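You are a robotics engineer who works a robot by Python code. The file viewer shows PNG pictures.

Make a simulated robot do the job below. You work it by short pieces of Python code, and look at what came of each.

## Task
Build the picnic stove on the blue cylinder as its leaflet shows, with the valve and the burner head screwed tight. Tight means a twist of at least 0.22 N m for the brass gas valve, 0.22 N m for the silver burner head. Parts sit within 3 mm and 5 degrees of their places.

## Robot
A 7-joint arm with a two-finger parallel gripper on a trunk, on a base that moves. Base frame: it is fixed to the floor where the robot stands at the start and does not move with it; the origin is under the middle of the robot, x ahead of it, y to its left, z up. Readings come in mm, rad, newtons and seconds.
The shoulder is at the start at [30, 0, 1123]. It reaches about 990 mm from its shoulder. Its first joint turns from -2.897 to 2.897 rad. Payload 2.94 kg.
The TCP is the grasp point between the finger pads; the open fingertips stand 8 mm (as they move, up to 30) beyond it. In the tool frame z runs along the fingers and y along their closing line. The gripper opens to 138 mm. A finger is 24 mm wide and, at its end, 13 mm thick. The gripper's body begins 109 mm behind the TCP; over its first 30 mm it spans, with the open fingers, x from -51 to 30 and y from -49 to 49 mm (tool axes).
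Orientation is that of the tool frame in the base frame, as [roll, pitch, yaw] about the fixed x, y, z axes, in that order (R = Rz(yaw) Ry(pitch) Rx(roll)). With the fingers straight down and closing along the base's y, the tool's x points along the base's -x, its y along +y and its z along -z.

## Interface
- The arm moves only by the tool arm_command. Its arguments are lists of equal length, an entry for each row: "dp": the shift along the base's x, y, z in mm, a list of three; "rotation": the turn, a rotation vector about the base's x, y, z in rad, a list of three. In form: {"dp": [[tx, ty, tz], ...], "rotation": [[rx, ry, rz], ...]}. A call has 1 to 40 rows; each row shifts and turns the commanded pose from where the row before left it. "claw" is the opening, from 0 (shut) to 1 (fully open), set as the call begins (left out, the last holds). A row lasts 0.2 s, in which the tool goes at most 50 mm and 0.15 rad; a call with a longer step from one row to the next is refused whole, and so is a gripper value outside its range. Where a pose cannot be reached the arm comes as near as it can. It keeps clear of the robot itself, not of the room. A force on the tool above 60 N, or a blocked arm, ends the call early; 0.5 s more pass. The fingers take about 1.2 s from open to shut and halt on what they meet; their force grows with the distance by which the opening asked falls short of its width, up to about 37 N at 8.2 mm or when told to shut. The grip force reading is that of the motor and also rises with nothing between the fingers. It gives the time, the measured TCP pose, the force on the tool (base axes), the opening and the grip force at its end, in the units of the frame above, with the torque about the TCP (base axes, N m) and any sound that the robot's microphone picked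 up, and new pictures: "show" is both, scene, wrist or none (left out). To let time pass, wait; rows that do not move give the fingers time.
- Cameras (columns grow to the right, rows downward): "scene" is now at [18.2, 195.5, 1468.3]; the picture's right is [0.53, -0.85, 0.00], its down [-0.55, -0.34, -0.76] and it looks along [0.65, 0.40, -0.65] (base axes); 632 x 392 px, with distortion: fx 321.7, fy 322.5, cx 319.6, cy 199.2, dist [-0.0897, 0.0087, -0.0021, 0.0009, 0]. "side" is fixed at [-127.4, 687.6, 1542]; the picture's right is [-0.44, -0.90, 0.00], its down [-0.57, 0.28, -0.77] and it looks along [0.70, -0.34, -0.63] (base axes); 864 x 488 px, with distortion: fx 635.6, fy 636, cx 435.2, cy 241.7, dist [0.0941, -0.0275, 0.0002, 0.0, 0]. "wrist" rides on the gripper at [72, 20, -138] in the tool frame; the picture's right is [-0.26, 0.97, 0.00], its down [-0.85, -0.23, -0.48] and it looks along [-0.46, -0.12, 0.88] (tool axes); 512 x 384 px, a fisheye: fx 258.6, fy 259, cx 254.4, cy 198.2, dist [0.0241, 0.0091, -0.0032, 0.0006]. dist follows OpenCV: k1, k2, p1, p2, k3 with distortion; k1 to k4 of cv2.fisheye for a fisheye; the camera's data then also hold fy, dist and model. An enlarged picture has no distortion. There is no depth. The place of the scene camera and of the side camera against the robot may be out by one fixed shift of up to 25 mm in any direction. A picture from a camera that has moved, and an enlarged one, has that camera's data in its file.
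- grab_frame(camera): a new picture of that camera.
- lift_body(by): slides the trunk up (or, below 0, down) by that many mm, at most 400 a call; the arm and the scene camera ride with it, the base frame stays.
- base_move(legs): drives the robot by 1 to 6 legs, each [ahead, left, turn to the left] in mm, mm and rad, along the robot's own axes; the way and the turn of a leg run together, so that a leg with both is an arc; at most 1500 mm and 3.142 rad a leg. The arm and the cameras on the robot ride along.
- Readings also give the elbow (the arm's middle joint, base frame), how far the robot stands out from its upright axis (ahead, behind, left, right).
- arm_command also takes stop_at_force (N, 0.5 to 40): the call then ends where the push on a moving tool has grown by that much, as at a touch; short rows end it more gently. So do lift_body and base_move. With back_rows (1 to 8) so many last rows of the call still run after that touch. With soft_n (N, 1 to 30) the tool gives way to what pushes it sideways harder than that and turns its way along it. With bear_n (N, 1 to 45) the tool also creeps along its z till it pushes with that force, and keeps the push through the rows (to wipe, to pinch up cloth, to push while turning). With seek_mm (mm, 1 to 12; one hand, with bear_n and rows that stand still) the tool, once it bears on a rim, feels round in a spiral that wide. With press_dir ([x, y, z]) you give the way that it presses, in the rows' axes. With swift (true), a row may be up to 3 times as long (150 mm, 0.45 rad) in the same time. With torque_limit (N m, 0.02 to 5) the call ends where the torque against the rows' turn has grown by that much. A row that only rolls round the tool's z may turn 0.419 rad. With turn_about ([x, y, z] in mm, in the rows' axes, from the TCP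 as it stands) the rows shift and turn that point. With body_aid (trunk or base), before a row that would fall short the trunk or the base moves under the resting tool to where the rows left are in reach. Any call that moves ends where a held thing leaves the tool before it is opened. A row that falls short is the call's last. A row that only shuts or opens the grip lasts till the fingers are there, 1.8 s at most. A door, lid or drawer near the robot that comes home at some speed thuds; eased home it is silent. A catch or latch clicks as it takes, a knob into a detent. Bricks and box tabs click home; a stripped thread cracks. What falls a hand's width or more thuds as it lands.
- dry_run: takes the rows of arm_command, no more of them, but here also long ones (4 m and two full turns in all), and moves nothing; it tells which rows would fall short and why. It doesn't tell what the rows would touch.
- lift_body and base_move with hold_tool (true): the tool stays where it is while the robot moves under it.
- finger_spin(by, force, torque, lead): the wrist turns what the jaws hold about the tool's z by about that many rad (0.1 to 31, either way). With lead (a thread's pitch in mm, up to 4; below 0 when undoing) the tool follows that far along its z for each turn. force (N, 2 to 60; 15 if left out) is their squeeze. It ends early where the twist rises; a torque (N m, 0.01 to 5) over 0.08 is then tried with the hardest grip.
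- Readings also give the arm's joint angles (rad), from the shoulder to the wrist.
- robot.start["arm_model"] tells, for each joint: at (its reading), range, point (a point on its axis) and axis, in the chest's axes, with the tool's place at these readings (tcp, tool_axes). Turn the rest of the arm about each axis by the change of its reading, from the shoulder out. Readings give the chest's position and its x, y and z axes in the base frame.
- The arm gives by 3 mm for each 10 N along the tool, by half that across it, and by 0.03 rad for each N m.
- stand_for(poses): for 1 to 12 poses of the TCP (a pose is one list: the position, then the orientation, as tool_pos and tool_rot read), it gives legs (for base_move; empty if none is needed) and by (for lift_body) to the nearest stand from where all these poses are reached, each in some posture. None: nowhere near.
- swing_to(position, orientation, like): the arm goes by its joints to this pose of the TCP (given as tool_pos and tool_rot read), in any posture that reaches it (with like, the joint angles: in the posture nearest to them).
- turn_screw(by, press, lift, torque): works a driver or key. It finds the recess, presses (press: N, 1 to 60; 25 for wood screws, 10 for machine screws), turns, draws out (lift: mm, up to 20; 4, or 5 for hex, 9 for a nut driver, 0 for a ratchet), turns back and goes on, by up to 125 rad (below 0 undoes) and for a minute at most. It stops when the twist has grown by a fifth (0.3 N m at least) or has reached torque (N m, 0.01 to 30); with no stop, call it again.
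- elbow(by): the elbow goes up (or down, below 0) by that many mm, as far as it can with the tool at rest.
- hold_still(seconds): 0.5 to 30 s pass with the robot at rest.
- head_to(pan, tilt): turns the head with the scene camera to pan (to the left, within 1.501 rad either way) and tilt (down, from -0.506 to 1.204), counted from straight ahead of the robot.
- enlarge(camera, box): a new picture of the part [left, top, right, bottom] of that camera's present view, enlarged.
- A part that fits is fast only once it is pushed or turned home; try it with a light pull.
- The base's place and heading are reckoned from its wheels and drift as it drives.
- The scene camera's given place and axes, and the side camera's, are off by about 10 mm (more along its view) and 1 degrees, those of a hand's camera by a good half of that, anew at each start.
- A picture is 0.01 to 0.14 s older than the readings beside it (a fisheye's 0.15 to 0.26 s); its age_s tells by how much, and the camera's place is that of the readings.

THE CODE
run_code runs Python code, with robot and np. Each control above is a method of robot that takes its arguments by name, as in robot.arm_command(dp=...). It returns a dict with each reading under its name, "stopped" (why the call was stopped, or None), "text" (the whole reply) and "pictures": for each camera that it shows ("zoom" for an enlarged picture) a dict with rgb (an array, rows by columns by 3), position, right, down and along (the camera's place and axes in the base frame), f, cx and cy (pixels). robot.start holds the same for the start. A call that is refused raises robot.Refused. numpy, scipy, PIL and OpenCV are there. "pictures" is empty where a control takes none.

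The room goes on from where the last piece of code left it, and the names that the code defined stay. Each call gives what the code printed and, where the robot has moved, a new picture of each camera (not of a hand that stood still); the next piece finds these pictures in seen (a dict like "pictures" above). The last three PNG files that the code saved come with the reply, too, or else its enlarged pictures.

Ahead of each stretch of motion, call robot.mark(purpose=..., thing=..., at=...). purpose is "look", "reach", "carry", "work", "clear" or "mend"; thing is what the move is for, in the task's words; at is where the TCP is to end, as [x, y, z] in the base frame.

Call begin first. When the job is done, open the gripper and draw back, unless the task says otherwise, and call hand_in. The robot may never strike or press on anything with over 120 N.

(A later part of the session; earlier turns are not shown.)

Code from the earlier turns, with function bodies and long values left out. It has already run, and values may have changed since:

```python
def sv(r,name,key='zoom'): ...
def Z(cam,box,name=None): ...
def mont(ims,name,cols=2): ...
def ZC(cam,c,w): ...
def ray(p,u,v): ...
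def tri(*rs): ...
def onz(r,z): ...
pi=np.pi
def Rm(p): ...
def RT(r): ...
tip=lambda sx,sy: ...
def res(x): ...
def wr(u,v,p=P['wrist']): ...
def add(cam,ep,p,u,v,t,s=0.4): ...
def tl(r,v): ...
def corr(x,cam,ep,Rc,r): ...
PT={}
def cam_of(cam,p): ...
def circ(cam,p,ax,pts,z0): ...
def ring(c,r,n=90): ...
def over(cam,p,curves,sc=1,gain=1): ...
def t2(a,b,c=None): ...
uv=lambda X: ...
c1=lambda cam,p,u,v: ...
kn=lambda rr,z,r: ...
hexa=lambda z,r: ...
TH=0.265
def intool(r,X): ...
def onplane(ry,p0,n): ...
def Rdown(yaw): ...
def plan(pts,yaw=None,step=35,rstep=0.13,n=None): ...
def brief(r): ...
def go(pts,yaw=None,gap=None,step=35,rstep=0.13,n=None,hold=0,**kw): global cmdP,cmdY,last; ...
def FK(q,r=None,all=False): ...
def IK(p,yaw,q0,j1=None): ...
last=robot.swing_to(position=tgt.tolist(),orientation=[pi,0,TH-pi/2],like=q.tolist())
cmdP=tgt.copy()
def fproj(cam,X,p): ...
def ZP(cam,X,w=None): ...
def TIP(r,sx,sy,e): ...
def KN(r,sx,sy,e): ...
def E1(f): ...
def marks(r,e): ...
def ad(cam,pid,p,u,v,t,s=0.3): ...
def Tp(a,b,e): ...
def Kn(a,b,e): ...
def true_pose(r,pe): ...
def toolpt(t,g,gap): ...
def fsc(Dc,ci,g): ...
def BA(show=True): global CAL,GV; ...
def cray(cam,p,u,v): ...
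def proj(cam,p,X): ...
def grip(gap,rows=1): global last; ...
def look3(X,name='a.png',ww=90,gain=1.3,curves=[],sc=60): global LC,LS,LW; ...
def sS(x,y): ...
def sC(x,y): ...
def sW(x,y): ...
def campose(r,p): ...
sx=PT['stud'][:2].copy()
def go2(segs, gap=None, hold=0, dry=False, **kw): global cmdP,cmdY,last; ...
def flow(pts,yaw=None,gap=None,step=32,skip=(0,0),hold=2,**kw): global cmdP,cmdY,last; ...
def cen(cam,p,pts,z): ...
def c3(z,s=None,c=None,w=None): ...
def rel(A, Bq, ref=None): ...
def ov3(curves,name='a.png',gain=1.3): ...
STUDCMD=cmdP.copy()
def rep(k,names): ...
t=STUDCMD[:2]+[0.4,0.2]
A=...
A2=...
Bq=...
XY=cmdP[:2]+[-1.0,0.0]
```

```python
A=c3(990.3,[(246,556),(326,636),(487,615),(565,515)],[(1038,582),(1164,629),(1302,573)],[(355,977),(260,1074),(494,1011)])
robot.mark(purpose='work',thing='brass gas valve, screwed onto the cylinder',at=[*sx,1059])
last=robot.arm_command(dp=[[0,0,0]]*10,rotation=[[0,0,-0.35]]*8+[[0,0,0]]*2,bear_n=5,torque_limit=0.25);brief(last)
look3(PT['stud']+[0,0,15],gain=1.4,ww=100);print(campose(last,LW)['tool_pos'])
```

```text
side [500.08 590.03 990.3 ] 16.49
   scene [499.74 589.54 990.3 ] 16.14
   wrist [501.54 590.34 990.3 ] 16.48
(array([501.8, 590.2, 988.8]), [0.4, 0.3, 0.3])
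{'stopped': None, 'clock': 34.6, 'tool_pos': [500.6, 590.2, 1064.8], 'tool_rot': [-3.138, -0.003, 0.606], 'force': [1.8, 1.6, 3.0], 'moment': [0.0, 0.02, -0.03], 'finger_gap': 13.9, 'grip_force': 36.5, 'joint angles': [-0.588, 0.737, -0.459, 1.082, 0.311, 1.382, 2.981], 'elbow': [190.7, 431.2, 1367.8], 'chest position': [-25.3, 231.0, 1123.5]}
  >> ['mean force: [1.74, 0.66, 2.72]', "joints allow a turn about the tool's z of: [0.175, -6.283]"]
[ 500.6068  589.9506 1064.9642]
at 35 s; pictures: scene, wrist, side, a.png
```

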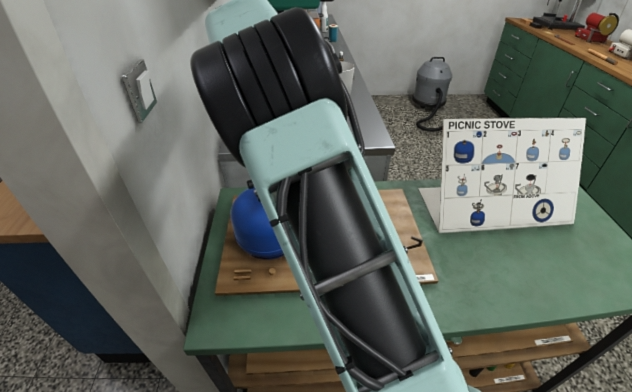

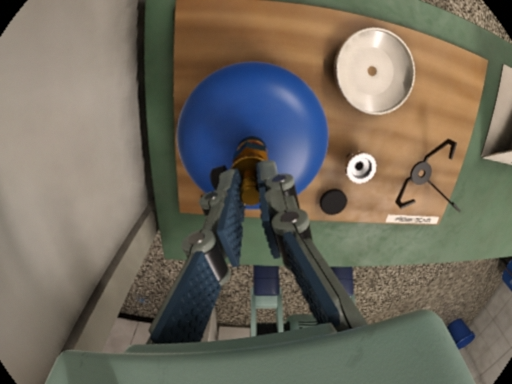

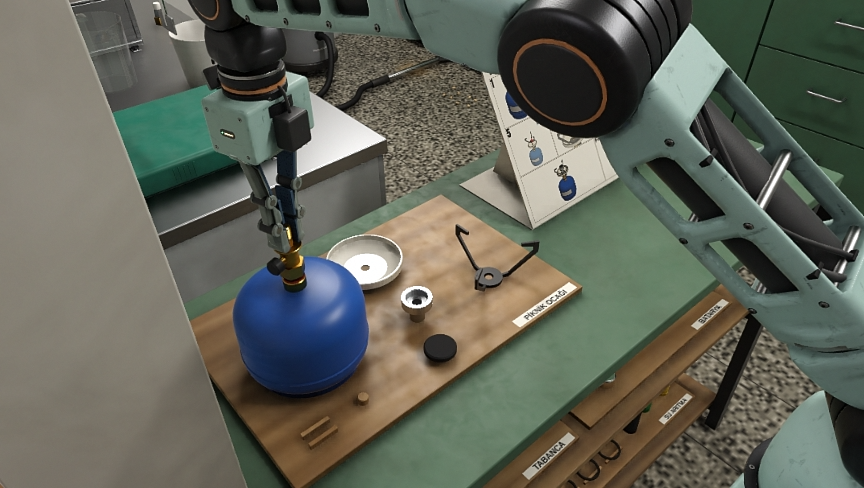

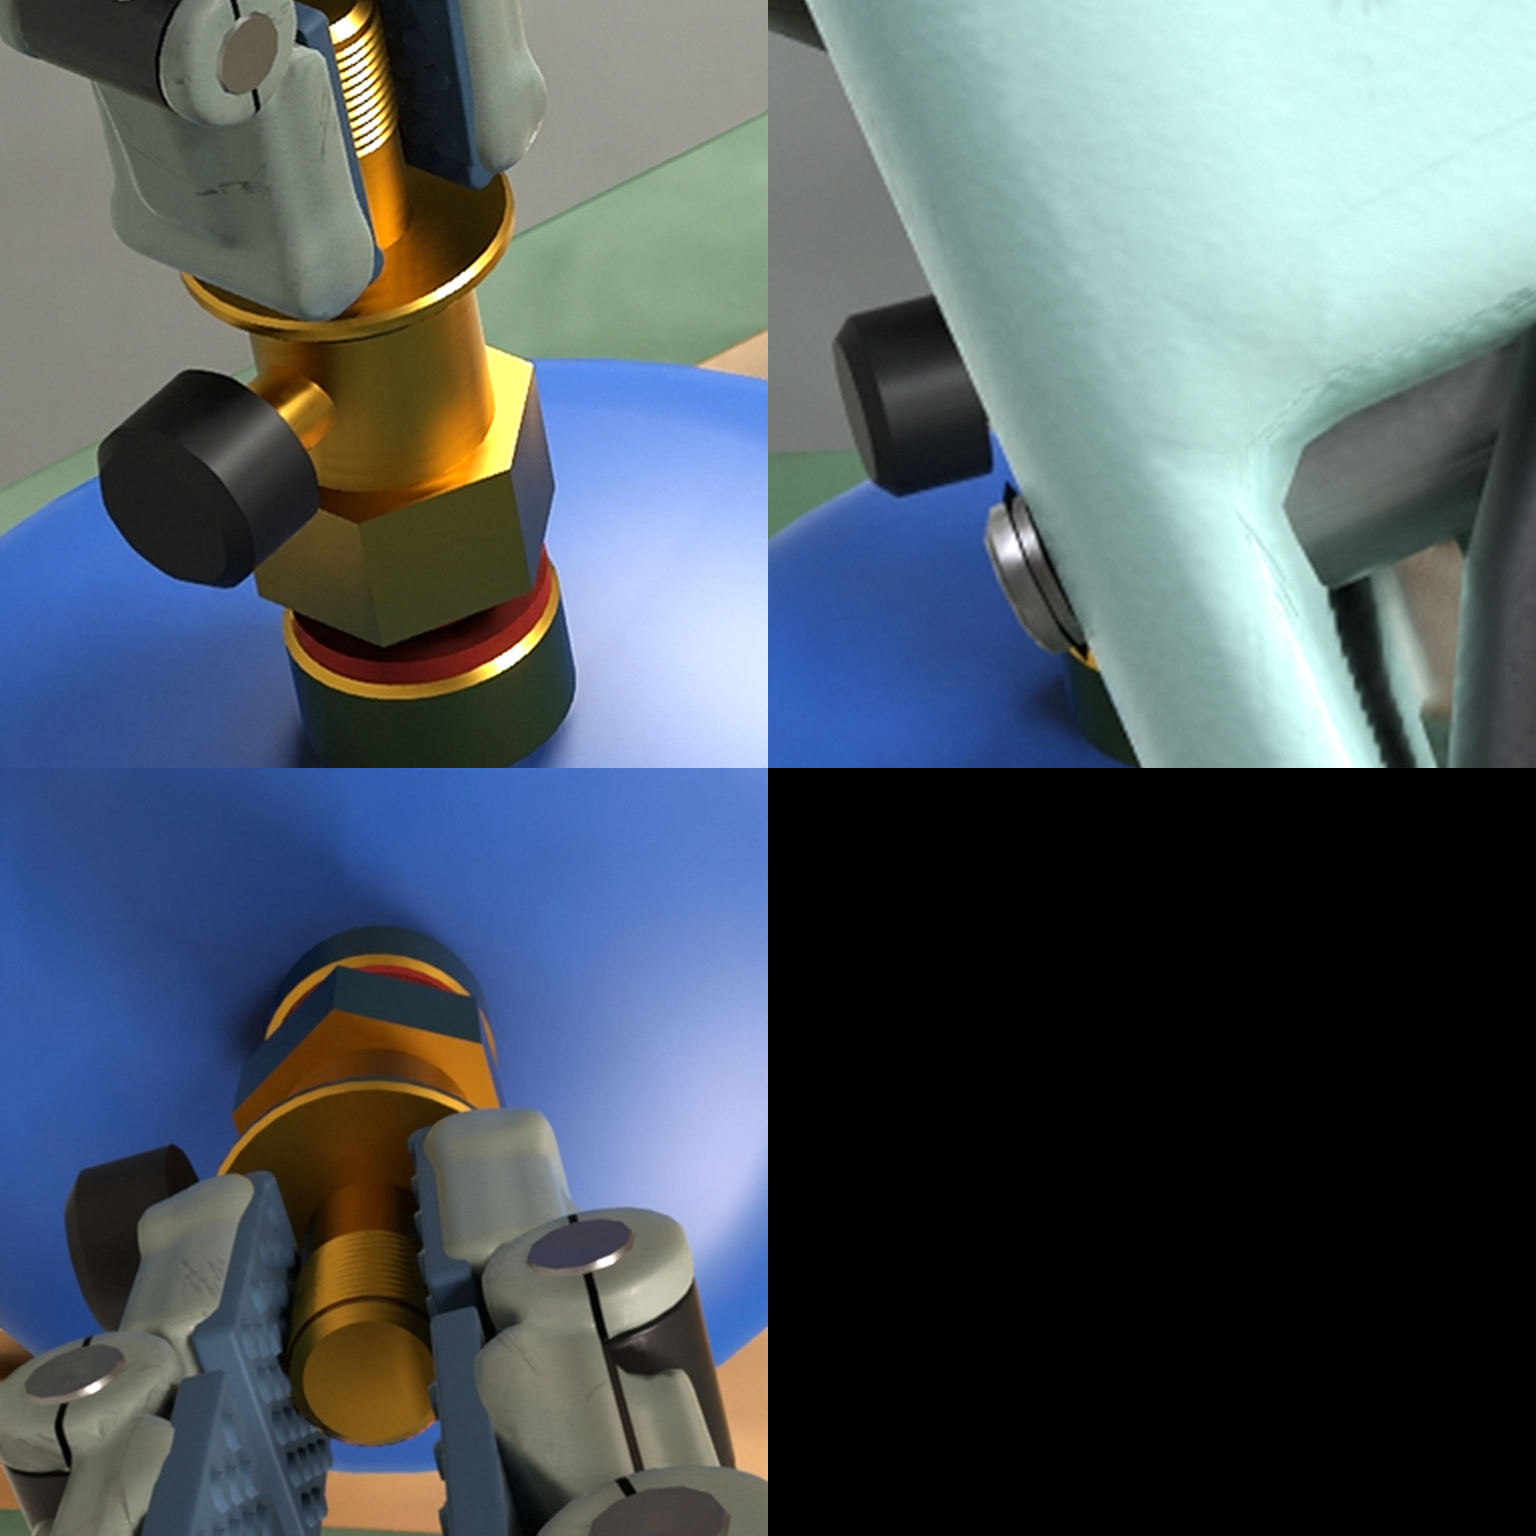

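```python
cmdY=TH-pi-2.8
def back(a,gap,up=0):
    global last,cmdY
    n=int(np.ceil(a/0.415))
    robot.arm_command(dp=[[0,0,up]],rotation=[[0,0,0]],claw=gap/138.2) if up==0 else robot.arm_command(dp=[[0,0,up],[0,0,0]],rotation=[[0,0,0]]*2,claw=gap/138.2)
    last=robot.arm_command(dp=[[0,0,0]]*n,rotation=[[0,0,a/n]]*n);brief(last);cmdY+=a
def fwd(a,lim=0.15,bear=3,rs=0.415):
    global last,cmdY
    n=int(np.ceil(a/rs))
    r=robot.arm_command(dp=[[0,0,0]],rotation=[[0,0,0]],claw=0);print('grip',r['finger_gap'],r['force'])
    last=robot.arm_command(dp=[[0,0,0]]*n,rotation=[[0,0,-a/n]]*n,bear_n=bear,torque_limit=lim);brief(last);cmdY-=a
back(5.7,24,1.0)
if not last['stopped']: fwd(4.95)
look3(PT['stud']+[0,0,15],gain=1.4,ww=100);print(campose(last,LW)['tool_pos'])
```

```text
{'stopped': None, 'clock': 38.8, 'tool_pos': [499.3, 589.4, 1065.1], 'tool_rot': [3.139, -0.001, 0.023], 'force': [0.1, 0.3, -0.9], 'moment': [0.02, -0.01, 0.0], 'finger_gap': 24.1, 'grip_force': 0.0, 'joint angles': [-0.021, 0.777, 0.637, 1.079, -0.438, 1.414, -2.316], 'elbow': [259.4, 337.0, 1362.8], 'chest position': [-25.3, 231.2, 1123.4]}
  >> ["joints allow a turn about the tool's z of: [5.76, -0.873]"]
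grip 13.8 [0.5, 1.3, 0.2]
{'stopped': None, 'clock': 42.7, 'tool_pos': [499.5, 589.8, 1062.4], 'tool_rot': [3.14, -0.005, 1.357], 'force': [0.1, 1.4, 2.6], 'moment': [0.02, -0.02, 0.0], 'finger_gap': 13.8, 'grip_force': 36.8, 'joint angles': [-0.531, 0.723, -0.346, 1.089, 0.232, 1.363, 2.269], 'elbow': [193.3, 415.4, 1373.6], 'chest position': [-25.4, 231.1, 1123.4]}
  >> ["joints allow a turn about the tool's z of: [0.873, -5.76]"]
[ 500.3992  588.8994 1062.0016]
at 43 s; pictures: scene, wrist, side, a.png
```

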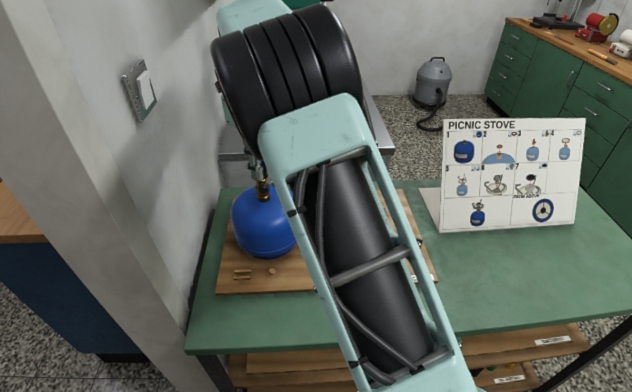

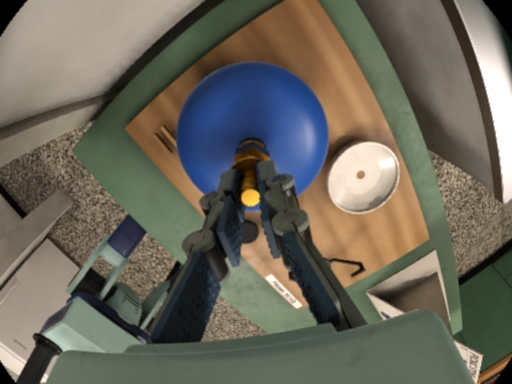

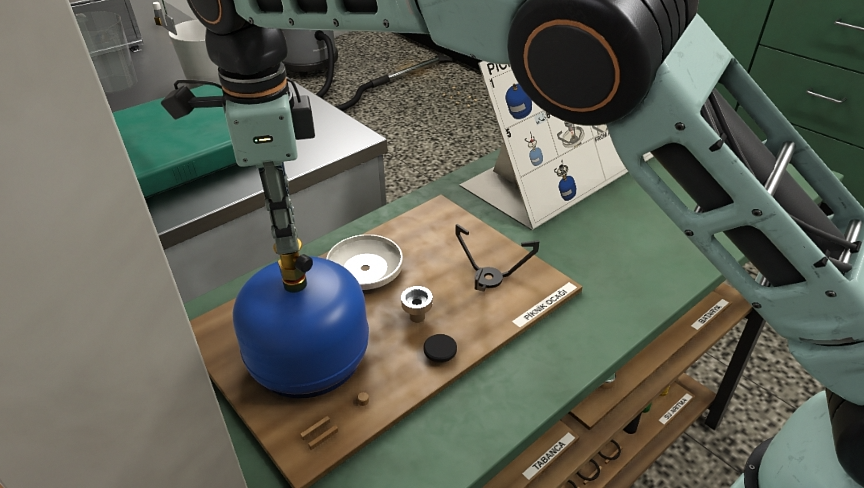

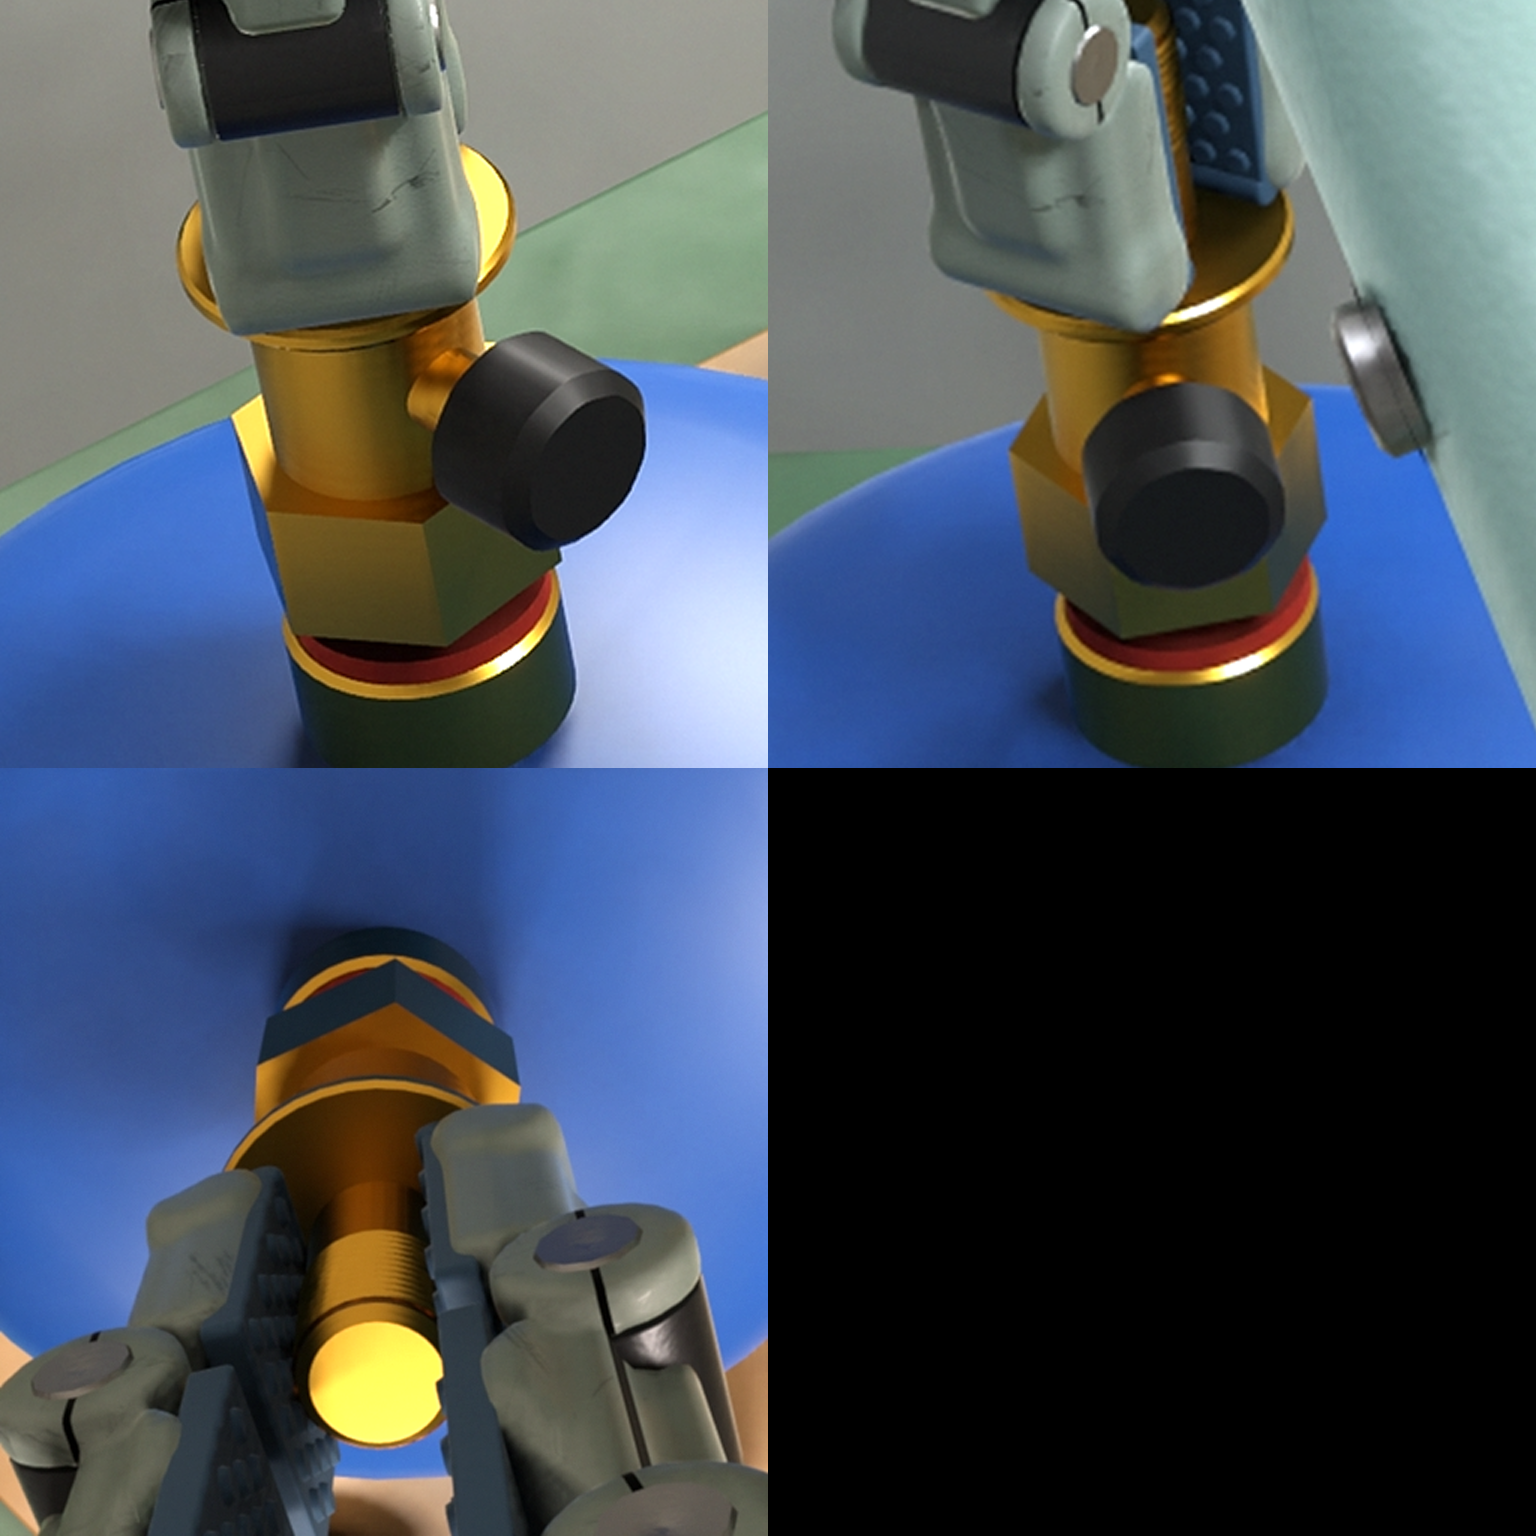

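```python
for i in range(2):
    back(5.35,24,1.4)
    if last['stopped']: break
    fwd(5.35,lim=0.13)
    if last['stopped']: break
look3(PT['stud']+[0,0,15],gain=1.4,ww=100);print(campose(last,LW)['tool_pos'])
```

```text
{'stopped': None, 'clock': 46.3, 'tool_pos': [499.5, 590.2, 1062.6], 'tool_rot': [3.139, -0.001, 0.429], 'force': [0.0, -0.2, 0.4], 'moment': [-0.01, -0.02, 0.0], 'finger_gap': 24.1, 'grip_force': 0.0, 'joint angles': [0.002, 0.791, 0.689, 1.082, -0.478, 1.417, -2.698], 'elbow': [262.6, 332.3, 1359.3], 'chest position': [-25.2, 231.2, 1123.4]}
  >> ["joints allow a turn about the tool's z of: [6.283, -0.349]"]
grip 14.2 [0.0, -0.1, 0.8]
{'stopped': None, 'clock': 50.5, 'tool_pos': [499.0, 589.5, 1061.4], 'tool_rot': [3.139, -0.004, 1.352], 'force': [0.8, 0.7, 3.2], 'moment': [-0.02, 0.06, 0.03], 'finger_gap': 14.2, 'grip_force': 36.9, 'joint angles': [-0.543, 0.724, -0.368, 1.094, 0.25, 1.36, 2.265], 'elbow': [191.7, 419.8, 1372.8], 'chest position': [-25.5, 231.0, 1123.5]}
  >> ["joints allow a turn about the tool's z of: [0.873, -5.76]"]
{'stopped': None, 'clock': 54.0, 'tool_pos': [499.1, 590.1, 1061.0], 'tool_rot': [3.141, -0.001, 0.431], 'force': [0.2, -0.8, -0.2], 'moment': [0.01, 0.0, -0.04], 'finger_gap': 24.1, 'grip_force': 0.1, 'joint angles': [-0.002, 0.785, 0.677, 1.089, -0.466, 1.41, -2.707], 'elbow': [257.7, 333.8, 1361.2], 'chest position': [-25.3, 231.2, 1123.5]}
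  >> ["joints allow a turn about the tool's z of: [6.283, -0.349]"]
grip 14.2 [0.2, 0.0, -0.1]
{'stopped': None, 'clock': 58.1, 'tool_pos': [499.8, 587.8, 1059.6], 'tool_rot': [3.14, -0.003, 1.358], 'force': [1.3, -2.5, 4.1], 'moment': [0.0, 0.02, 0.04], 'finger_gap': 14.2, 'grip_force': 36.9, 'joint angles': [-0.55, 0.726, -0.38, 1.096, 0.257, 1.358, 2.255], 'elbow': [191.2, 422.0, 1372.8], 'chest position': [-25.4, 230.7, 1123.5]}
  >> ["joints allow a turn about the tool's z of: [0.873, -5.76]"]
[ 501.0856  590.0483 1059.0603]
at 58 s; pictures: scene, wrist, side, a.png
```

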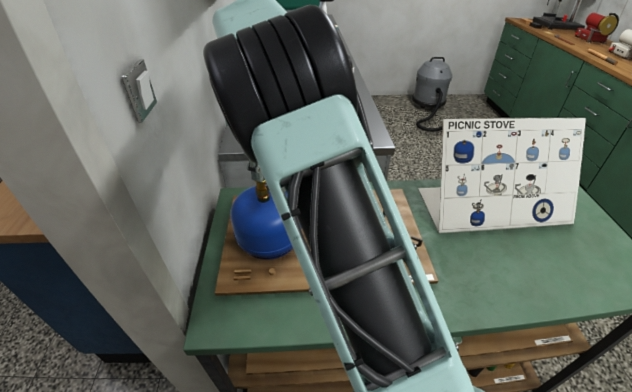

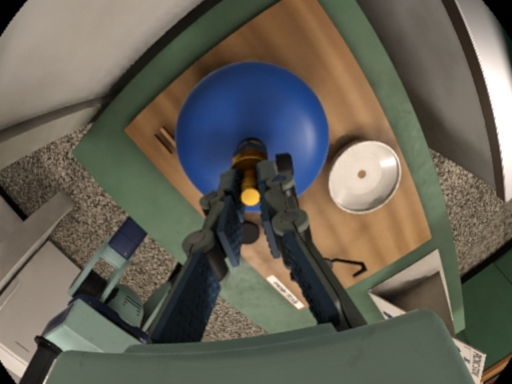

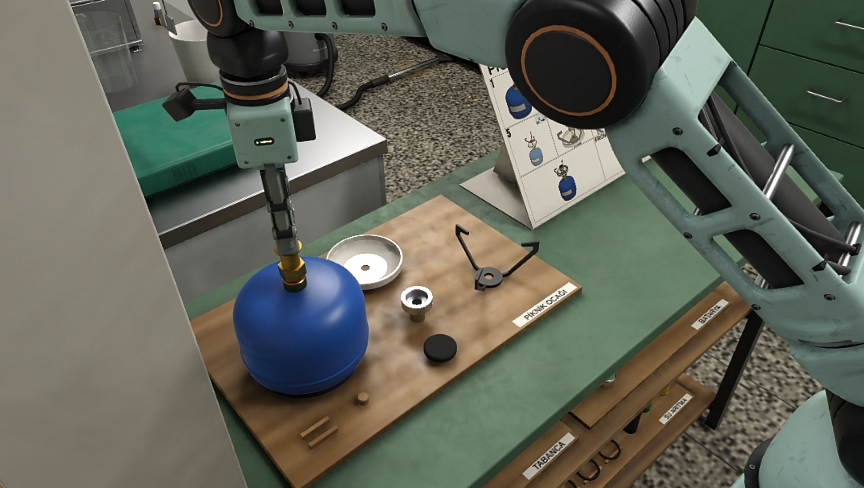

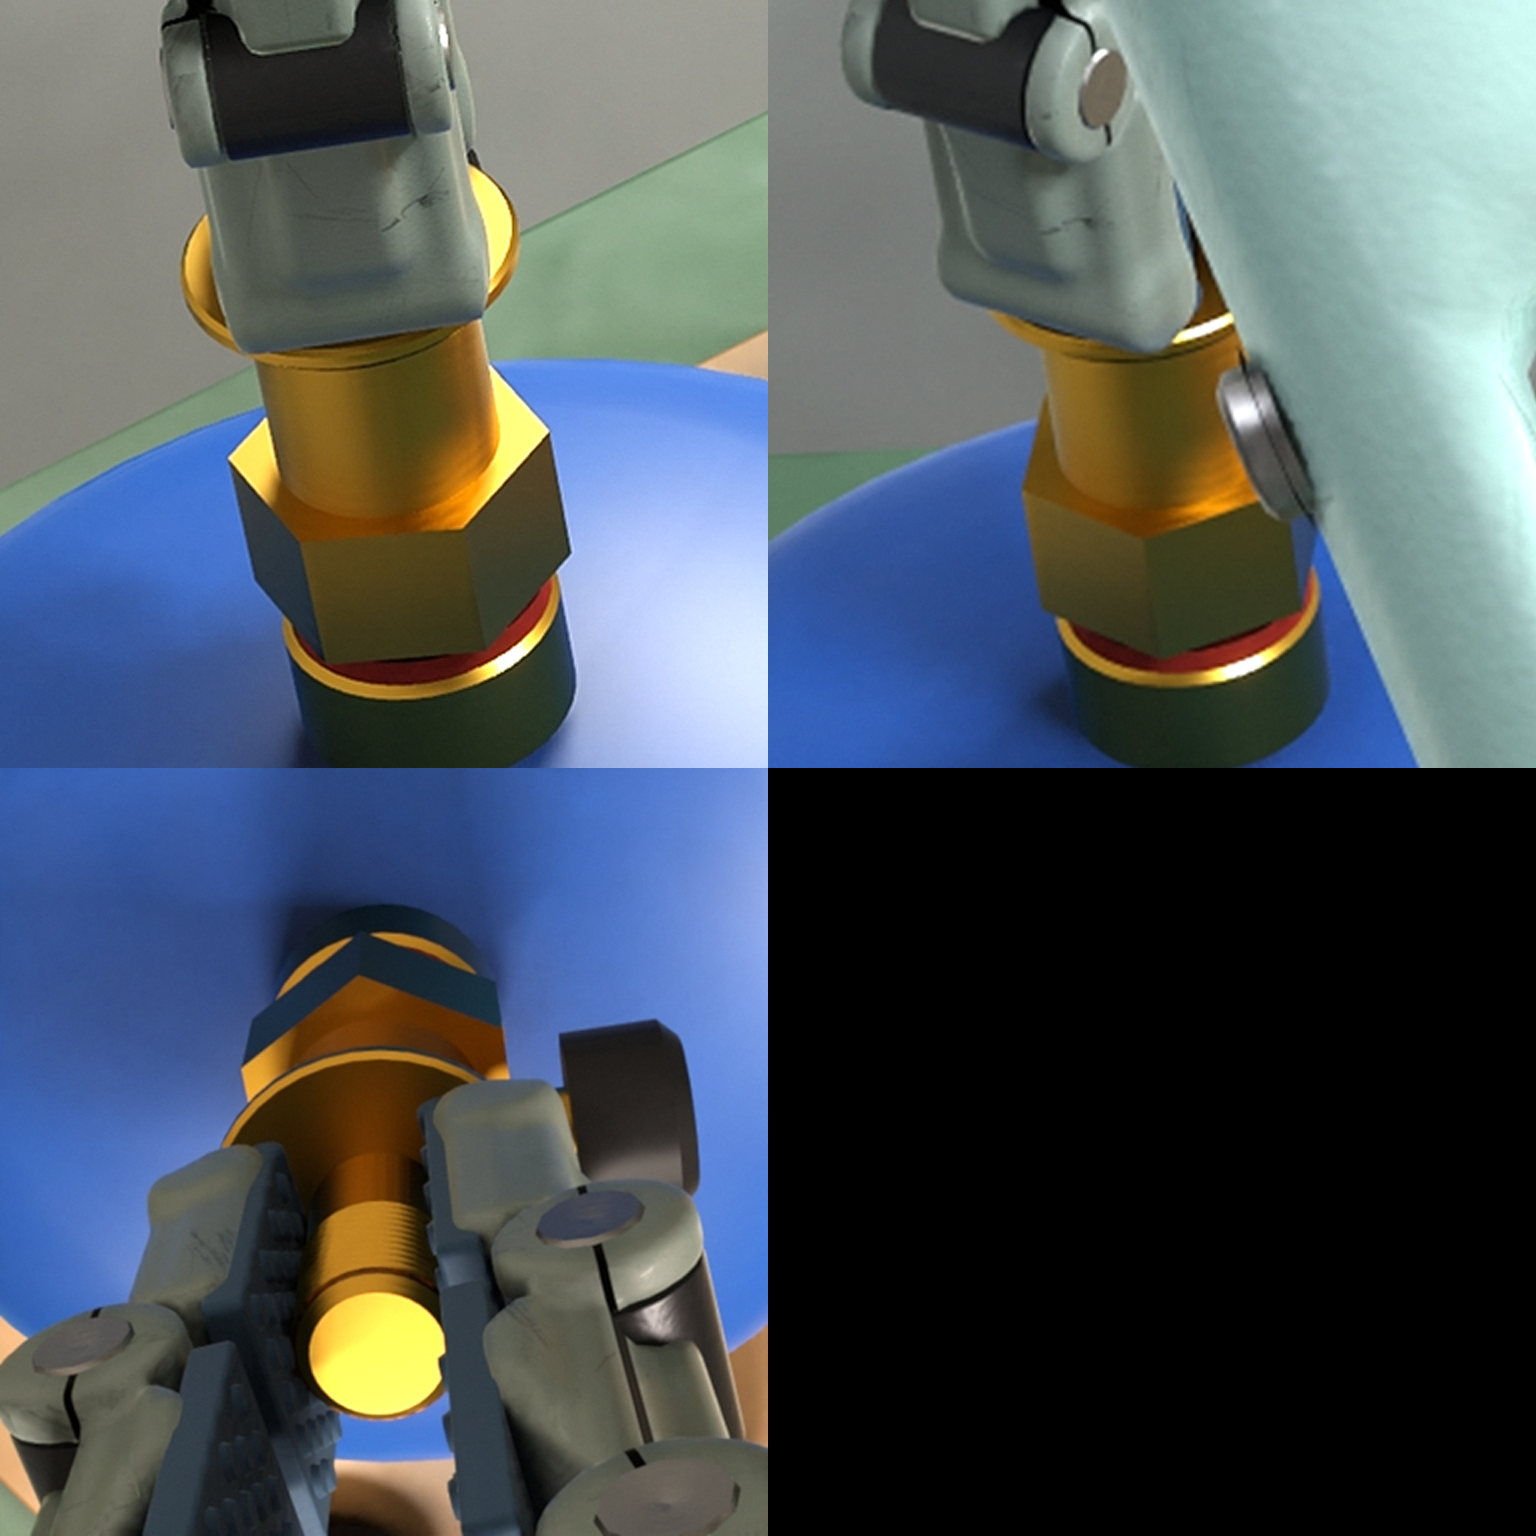

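```python
back(5.35,24,1.8)
if not last['stopped']: fwd(5.35,lim=0.12,rs=0.3)
look3(PT['stud']+[0,0,15],gain=1.4,ww=100);print(campose(last,LW)['tool_pos'])
```

```text
{'stopped': None, 'clock': 61.7, 'tool_pos': [499.3, 589.3, 1059.8], 'tool_rot': [3.138, -0.001, 0.426], 'force': [-0.4, 1.0, 0.8], 'moment': [0.03, -0.01, -0.03], 'finger_gap': 23.8, 'grip_force': 0.0, 'joint angles': [-0.009, 0.784, 0.667, 1.089, -0.461, 1.407, -2.705], 'elbow': [261.2, 335.8, 1360.1], 'chest position': [-25.3, 231.1, 1123.4]}
  >> ["joints allow a turn about the tool's z of: [6.283, -0.349]"]
grip 13.6 [-0.2, -0.5, 0.7]
{'stopped': None, 'clock': 66.8, 'tool_pos': [500.8, 587.8, 1059.0], 'tool_rot': [-3.141, -0.003, 1.352], 'force': [-0.1, -0.2, 3.4], 'moment': [-0.03, -0.11, 0.04], 'finger_gap': 13.6, 'grip_force': 36.8, 'joint angles': [-0.552, 0.73, -0.389, 1.094, 0.265, 1.361, 2.255], 'elbow': [192.0, 422.2, 1372.5], 'chest position': [-25.4, 230.9, 1123.4]}
  >> ["joints allow a turn about the tool's z of: [0.873, -5.76]"]
[ 501.1547  588.5809 1058.004 ]
at 67 s; pictures: scene, wrist, side, a.png
```

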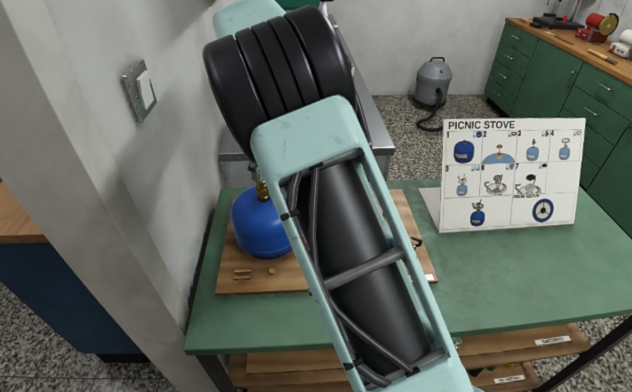

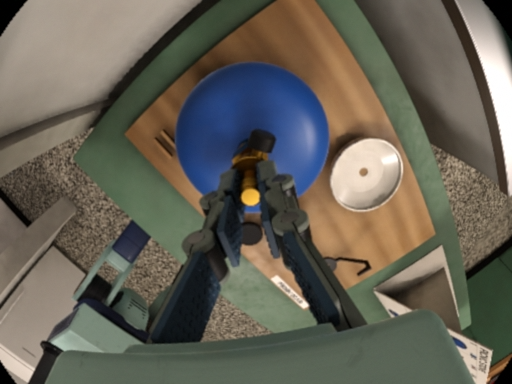

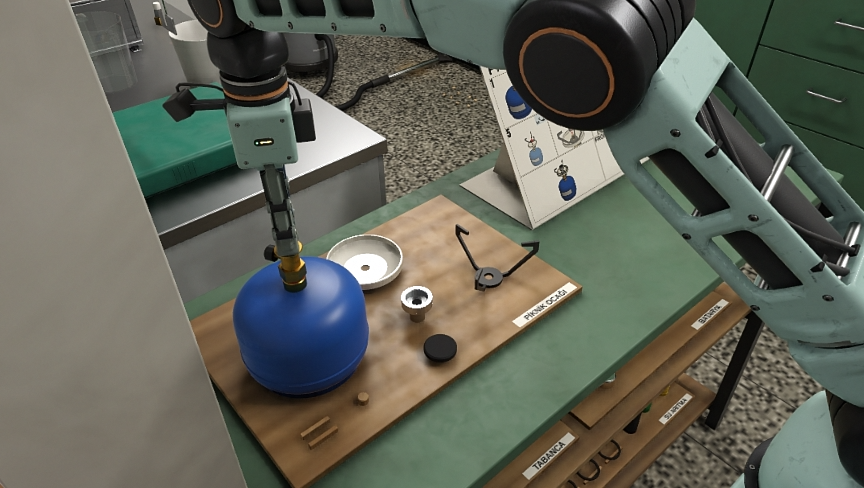

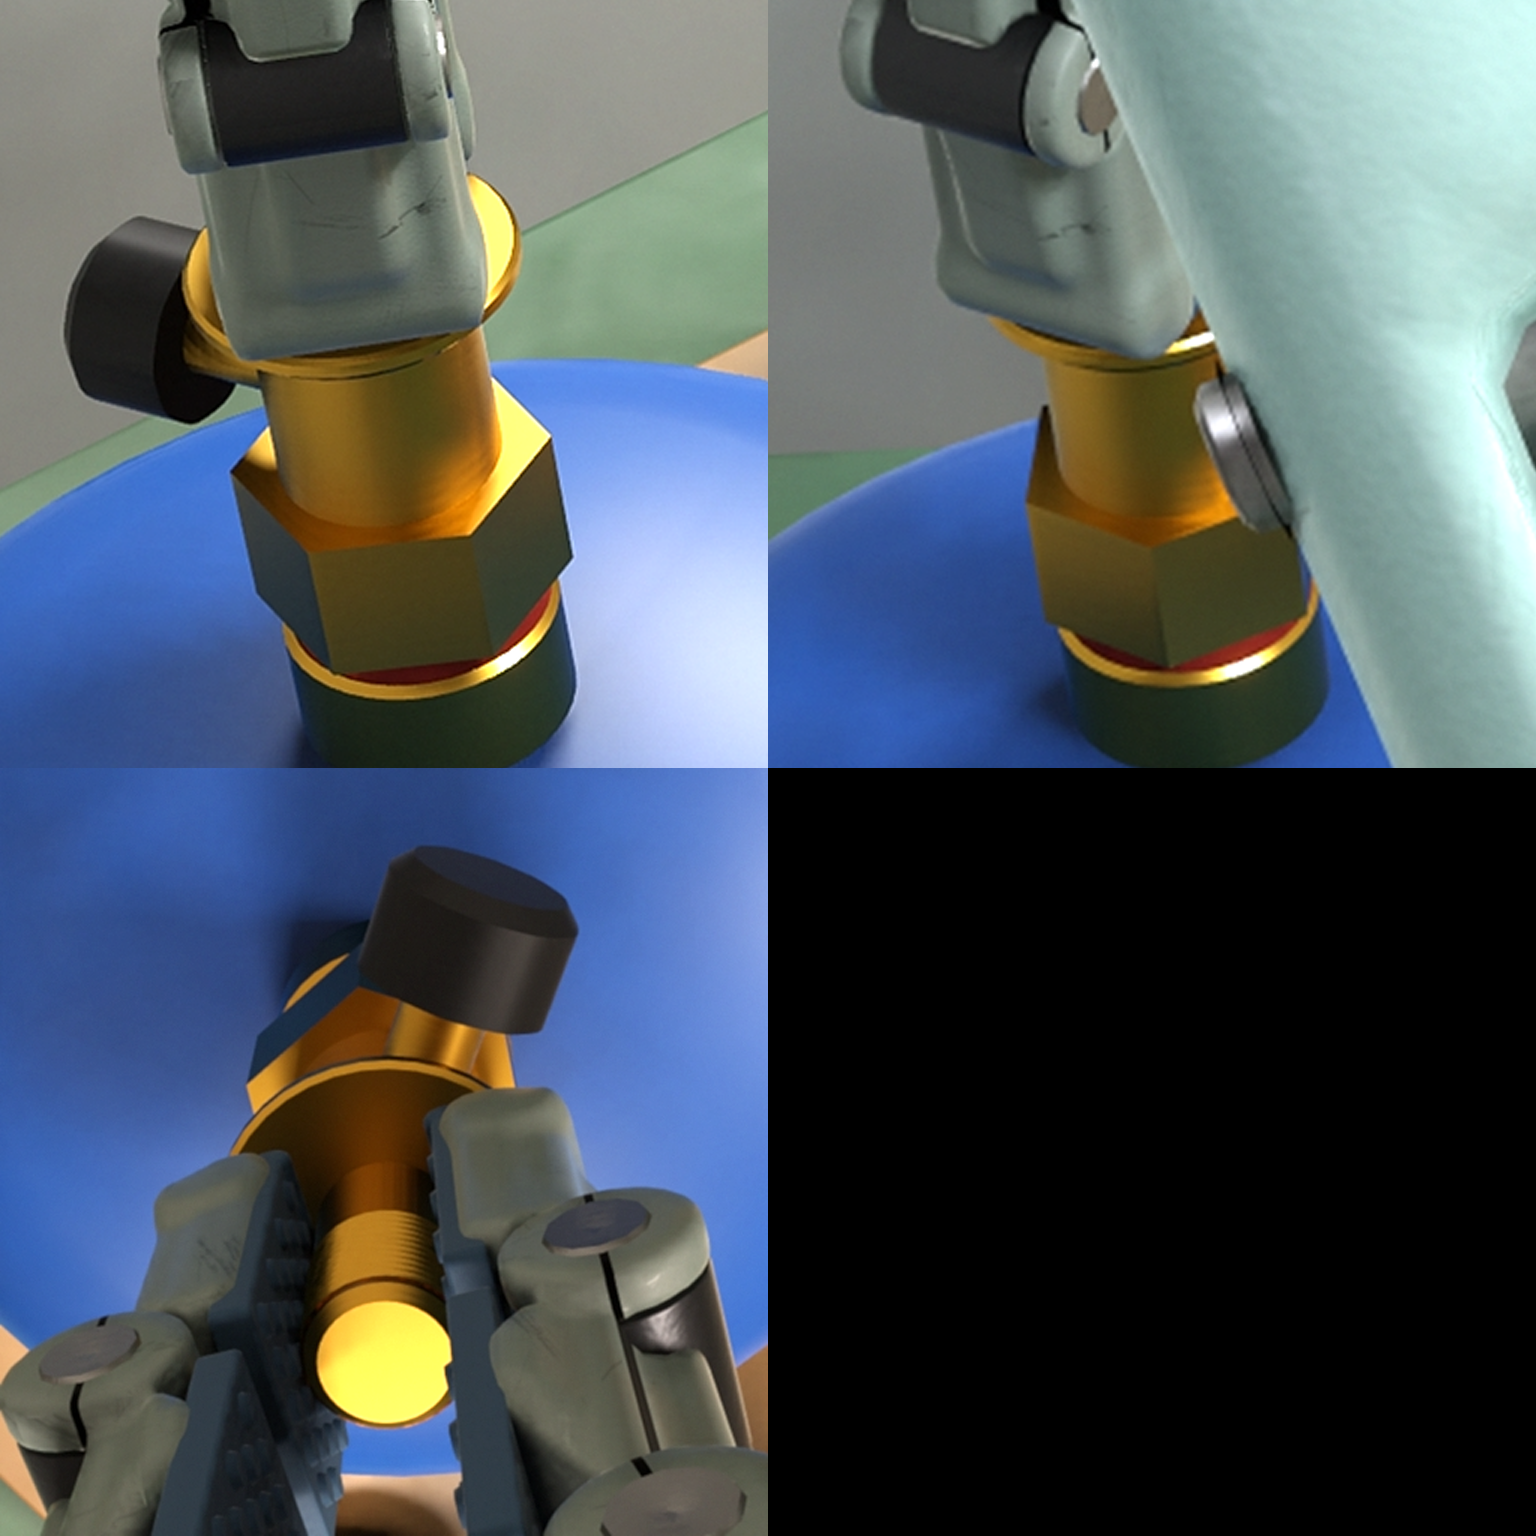

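```python
back(4.0,24,1.6)
if not last['stopped']: fwd(4.0,lim=0.14,rs=0.14)
look3(PT['stud']+[0,0,15],gain=1.4,ww=100);print(campose(last,LW)['tool_pos'])
```

```text
{'stopped': None, 'clock': 69.9, 'tool_pos': [498.9, 588.4, 1058.6], 'tool_rot': [3.141, -0.003, -0.92], 'force': [0.7, 0.8, -0.9], 'moment': [-0.04, -0.03, 0.0], 'finger_gap': 23.8, 'grip_force': 0.0, 'joint angles': [-0.134, 0.731, 0.403, 1.096, -0.274, 1.365, -1.456], 'elbow': [242.7, 354.6, 1370.7], 'chest position': [-25.3, 231.0, 1123.4]}
  >> ["joints allow a turn about the tool's z of: [4.887, -1.745]"]
grip 14.1 [1.5, 1.1, 0.1]
{'stopped': 'stopped in row 19: the torque grew by the amount asked; the commanded pose is now the measured one', 'clock': 74.7, 'tool_pos': [500.7, 590.1, 1056.8], 'tool_rot': [3.138, 0.003, 3.054], 'force': [-1.1, 0.5, 0.7], 'moment': [-0.06, -0.04, -0.07], 'finger_gap': 14.1, 'grip_force': 36.6, 'joint angles': [-0.375, 0.702, -0.054, 1.101, 0.035, 1.335, 0.681], 'elbow': [212.2, 393.3, 1378.3], 'chest position': [-25.4, 231.3, 1123.4]}
  >> ["joints allow a turn about the tool's z of: [2.618, -4.014]", 'stopped in row 19: the torque grew by the amount asked; the commanded pose is now the measured one']
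[ 499.8503  589.5664 1057.2058]
at 75 s; pictures: scene, wrist, side, a.png
```

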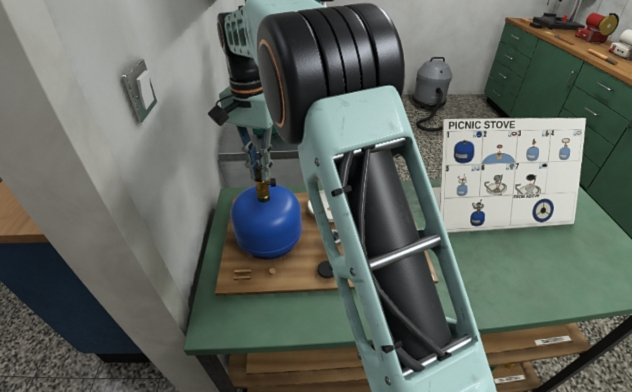

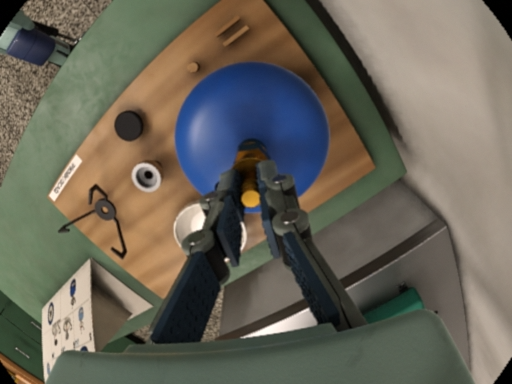

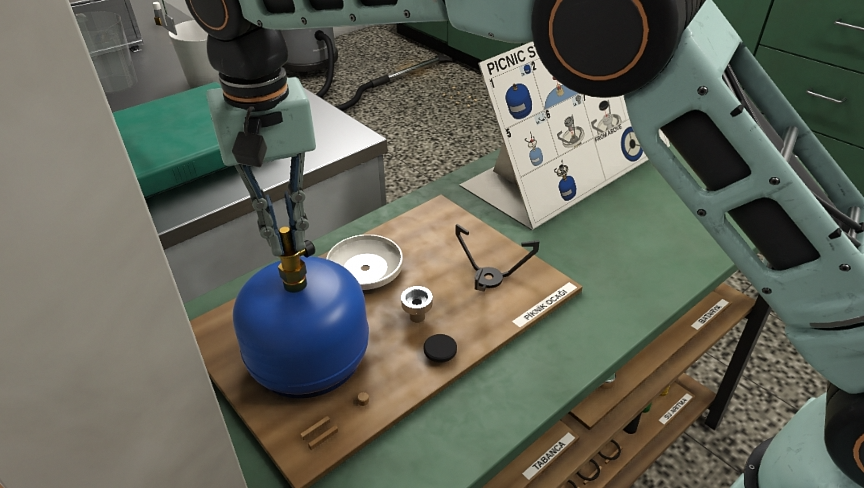

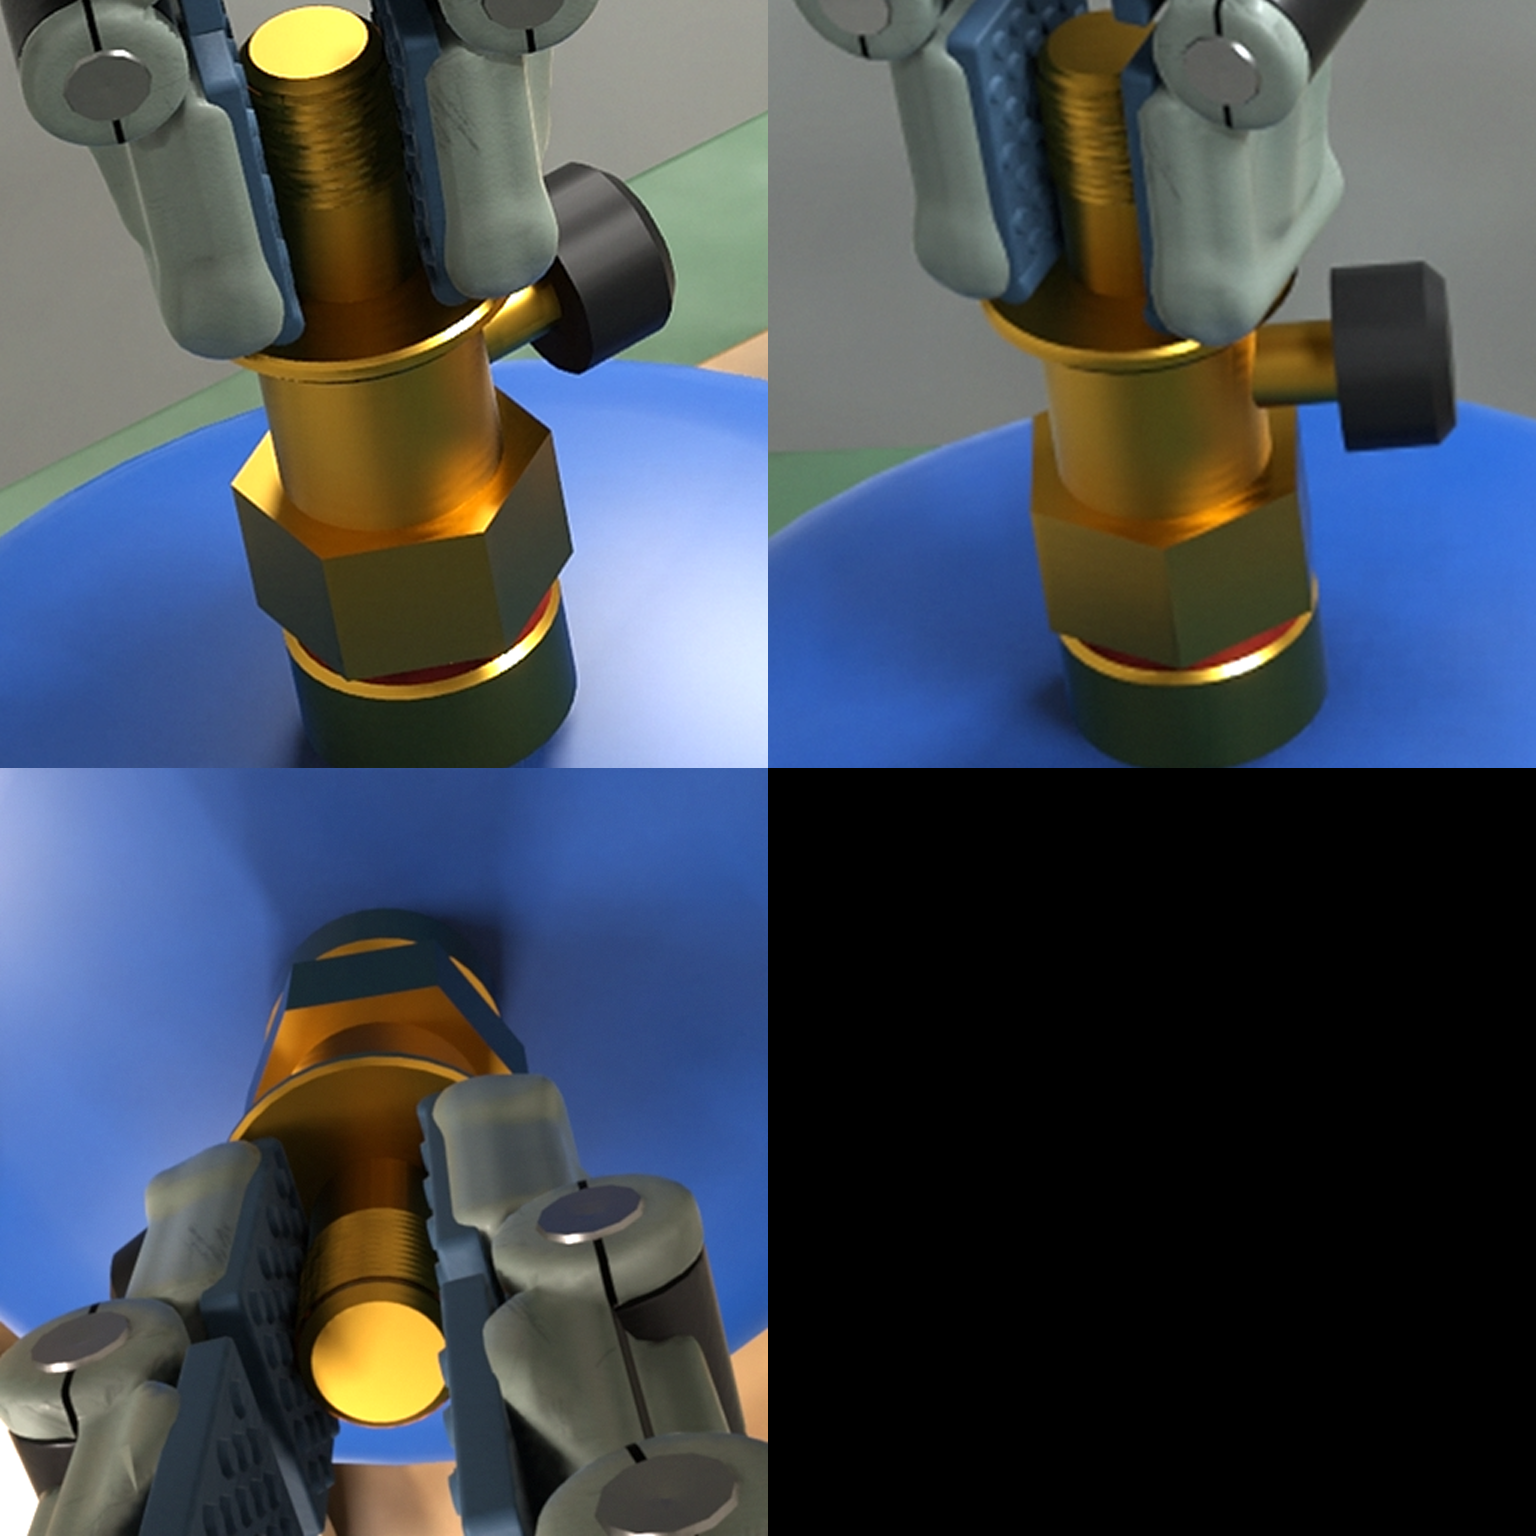

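```python
def snug(target=0.33,stp=0.04,nmax=10):
    global last
    for i in range(nmax):
        last=robot.arm_command(dp=[[0,0,0]]*2,rotation=[[0,0,-stp/2]]*2,torque_limit=0.45)
        print(i,last['tool_rot'],last['moment'],last['force'],last['finger_gap'],last['stopped'],[l for l in last['text'].split('\n') if 'sound' in l or 'heard' in l])
        if last['stopped'] or last['moment'][2]>=target: break
snug(nmax=6)
look3(PT['stud']+[0,0,15],gain=1.4,ww=100)
```

```text
0 [3.14, 0.004, 3.022] [-0.02, 0.0, 0.1] [0.5, 1.1, 0.3] 14.1 None []
1 [3.139, 0.003, 2.978] [-0.03, 0.0, 0.11] [-0.5, 0.1, 0.1] 14.1 None []
2 [3.141, 0.0, 2.944] [-0.03, 0.08, 0.08] [-2.0, -1.1, 0.0] 14.1 None []
3 [3.138, 0.005, 2.898] [-0.01, 0.04, 0.06] [-0.8, 0.4, 1.8] 14.1 None []
4 [3.139, 0.008, 2.863] [0.0, 0.01, 0.09] [-0.7, 0.1, -0.5] 14.1 None []
5 [3.14, 0.006, 2.819] [-0.04, -0.02, 0.16] [-0.2, -0.1, 0.5] 13.5 None []
at 79 s; pictures: scene, wrist, side, a.png
```

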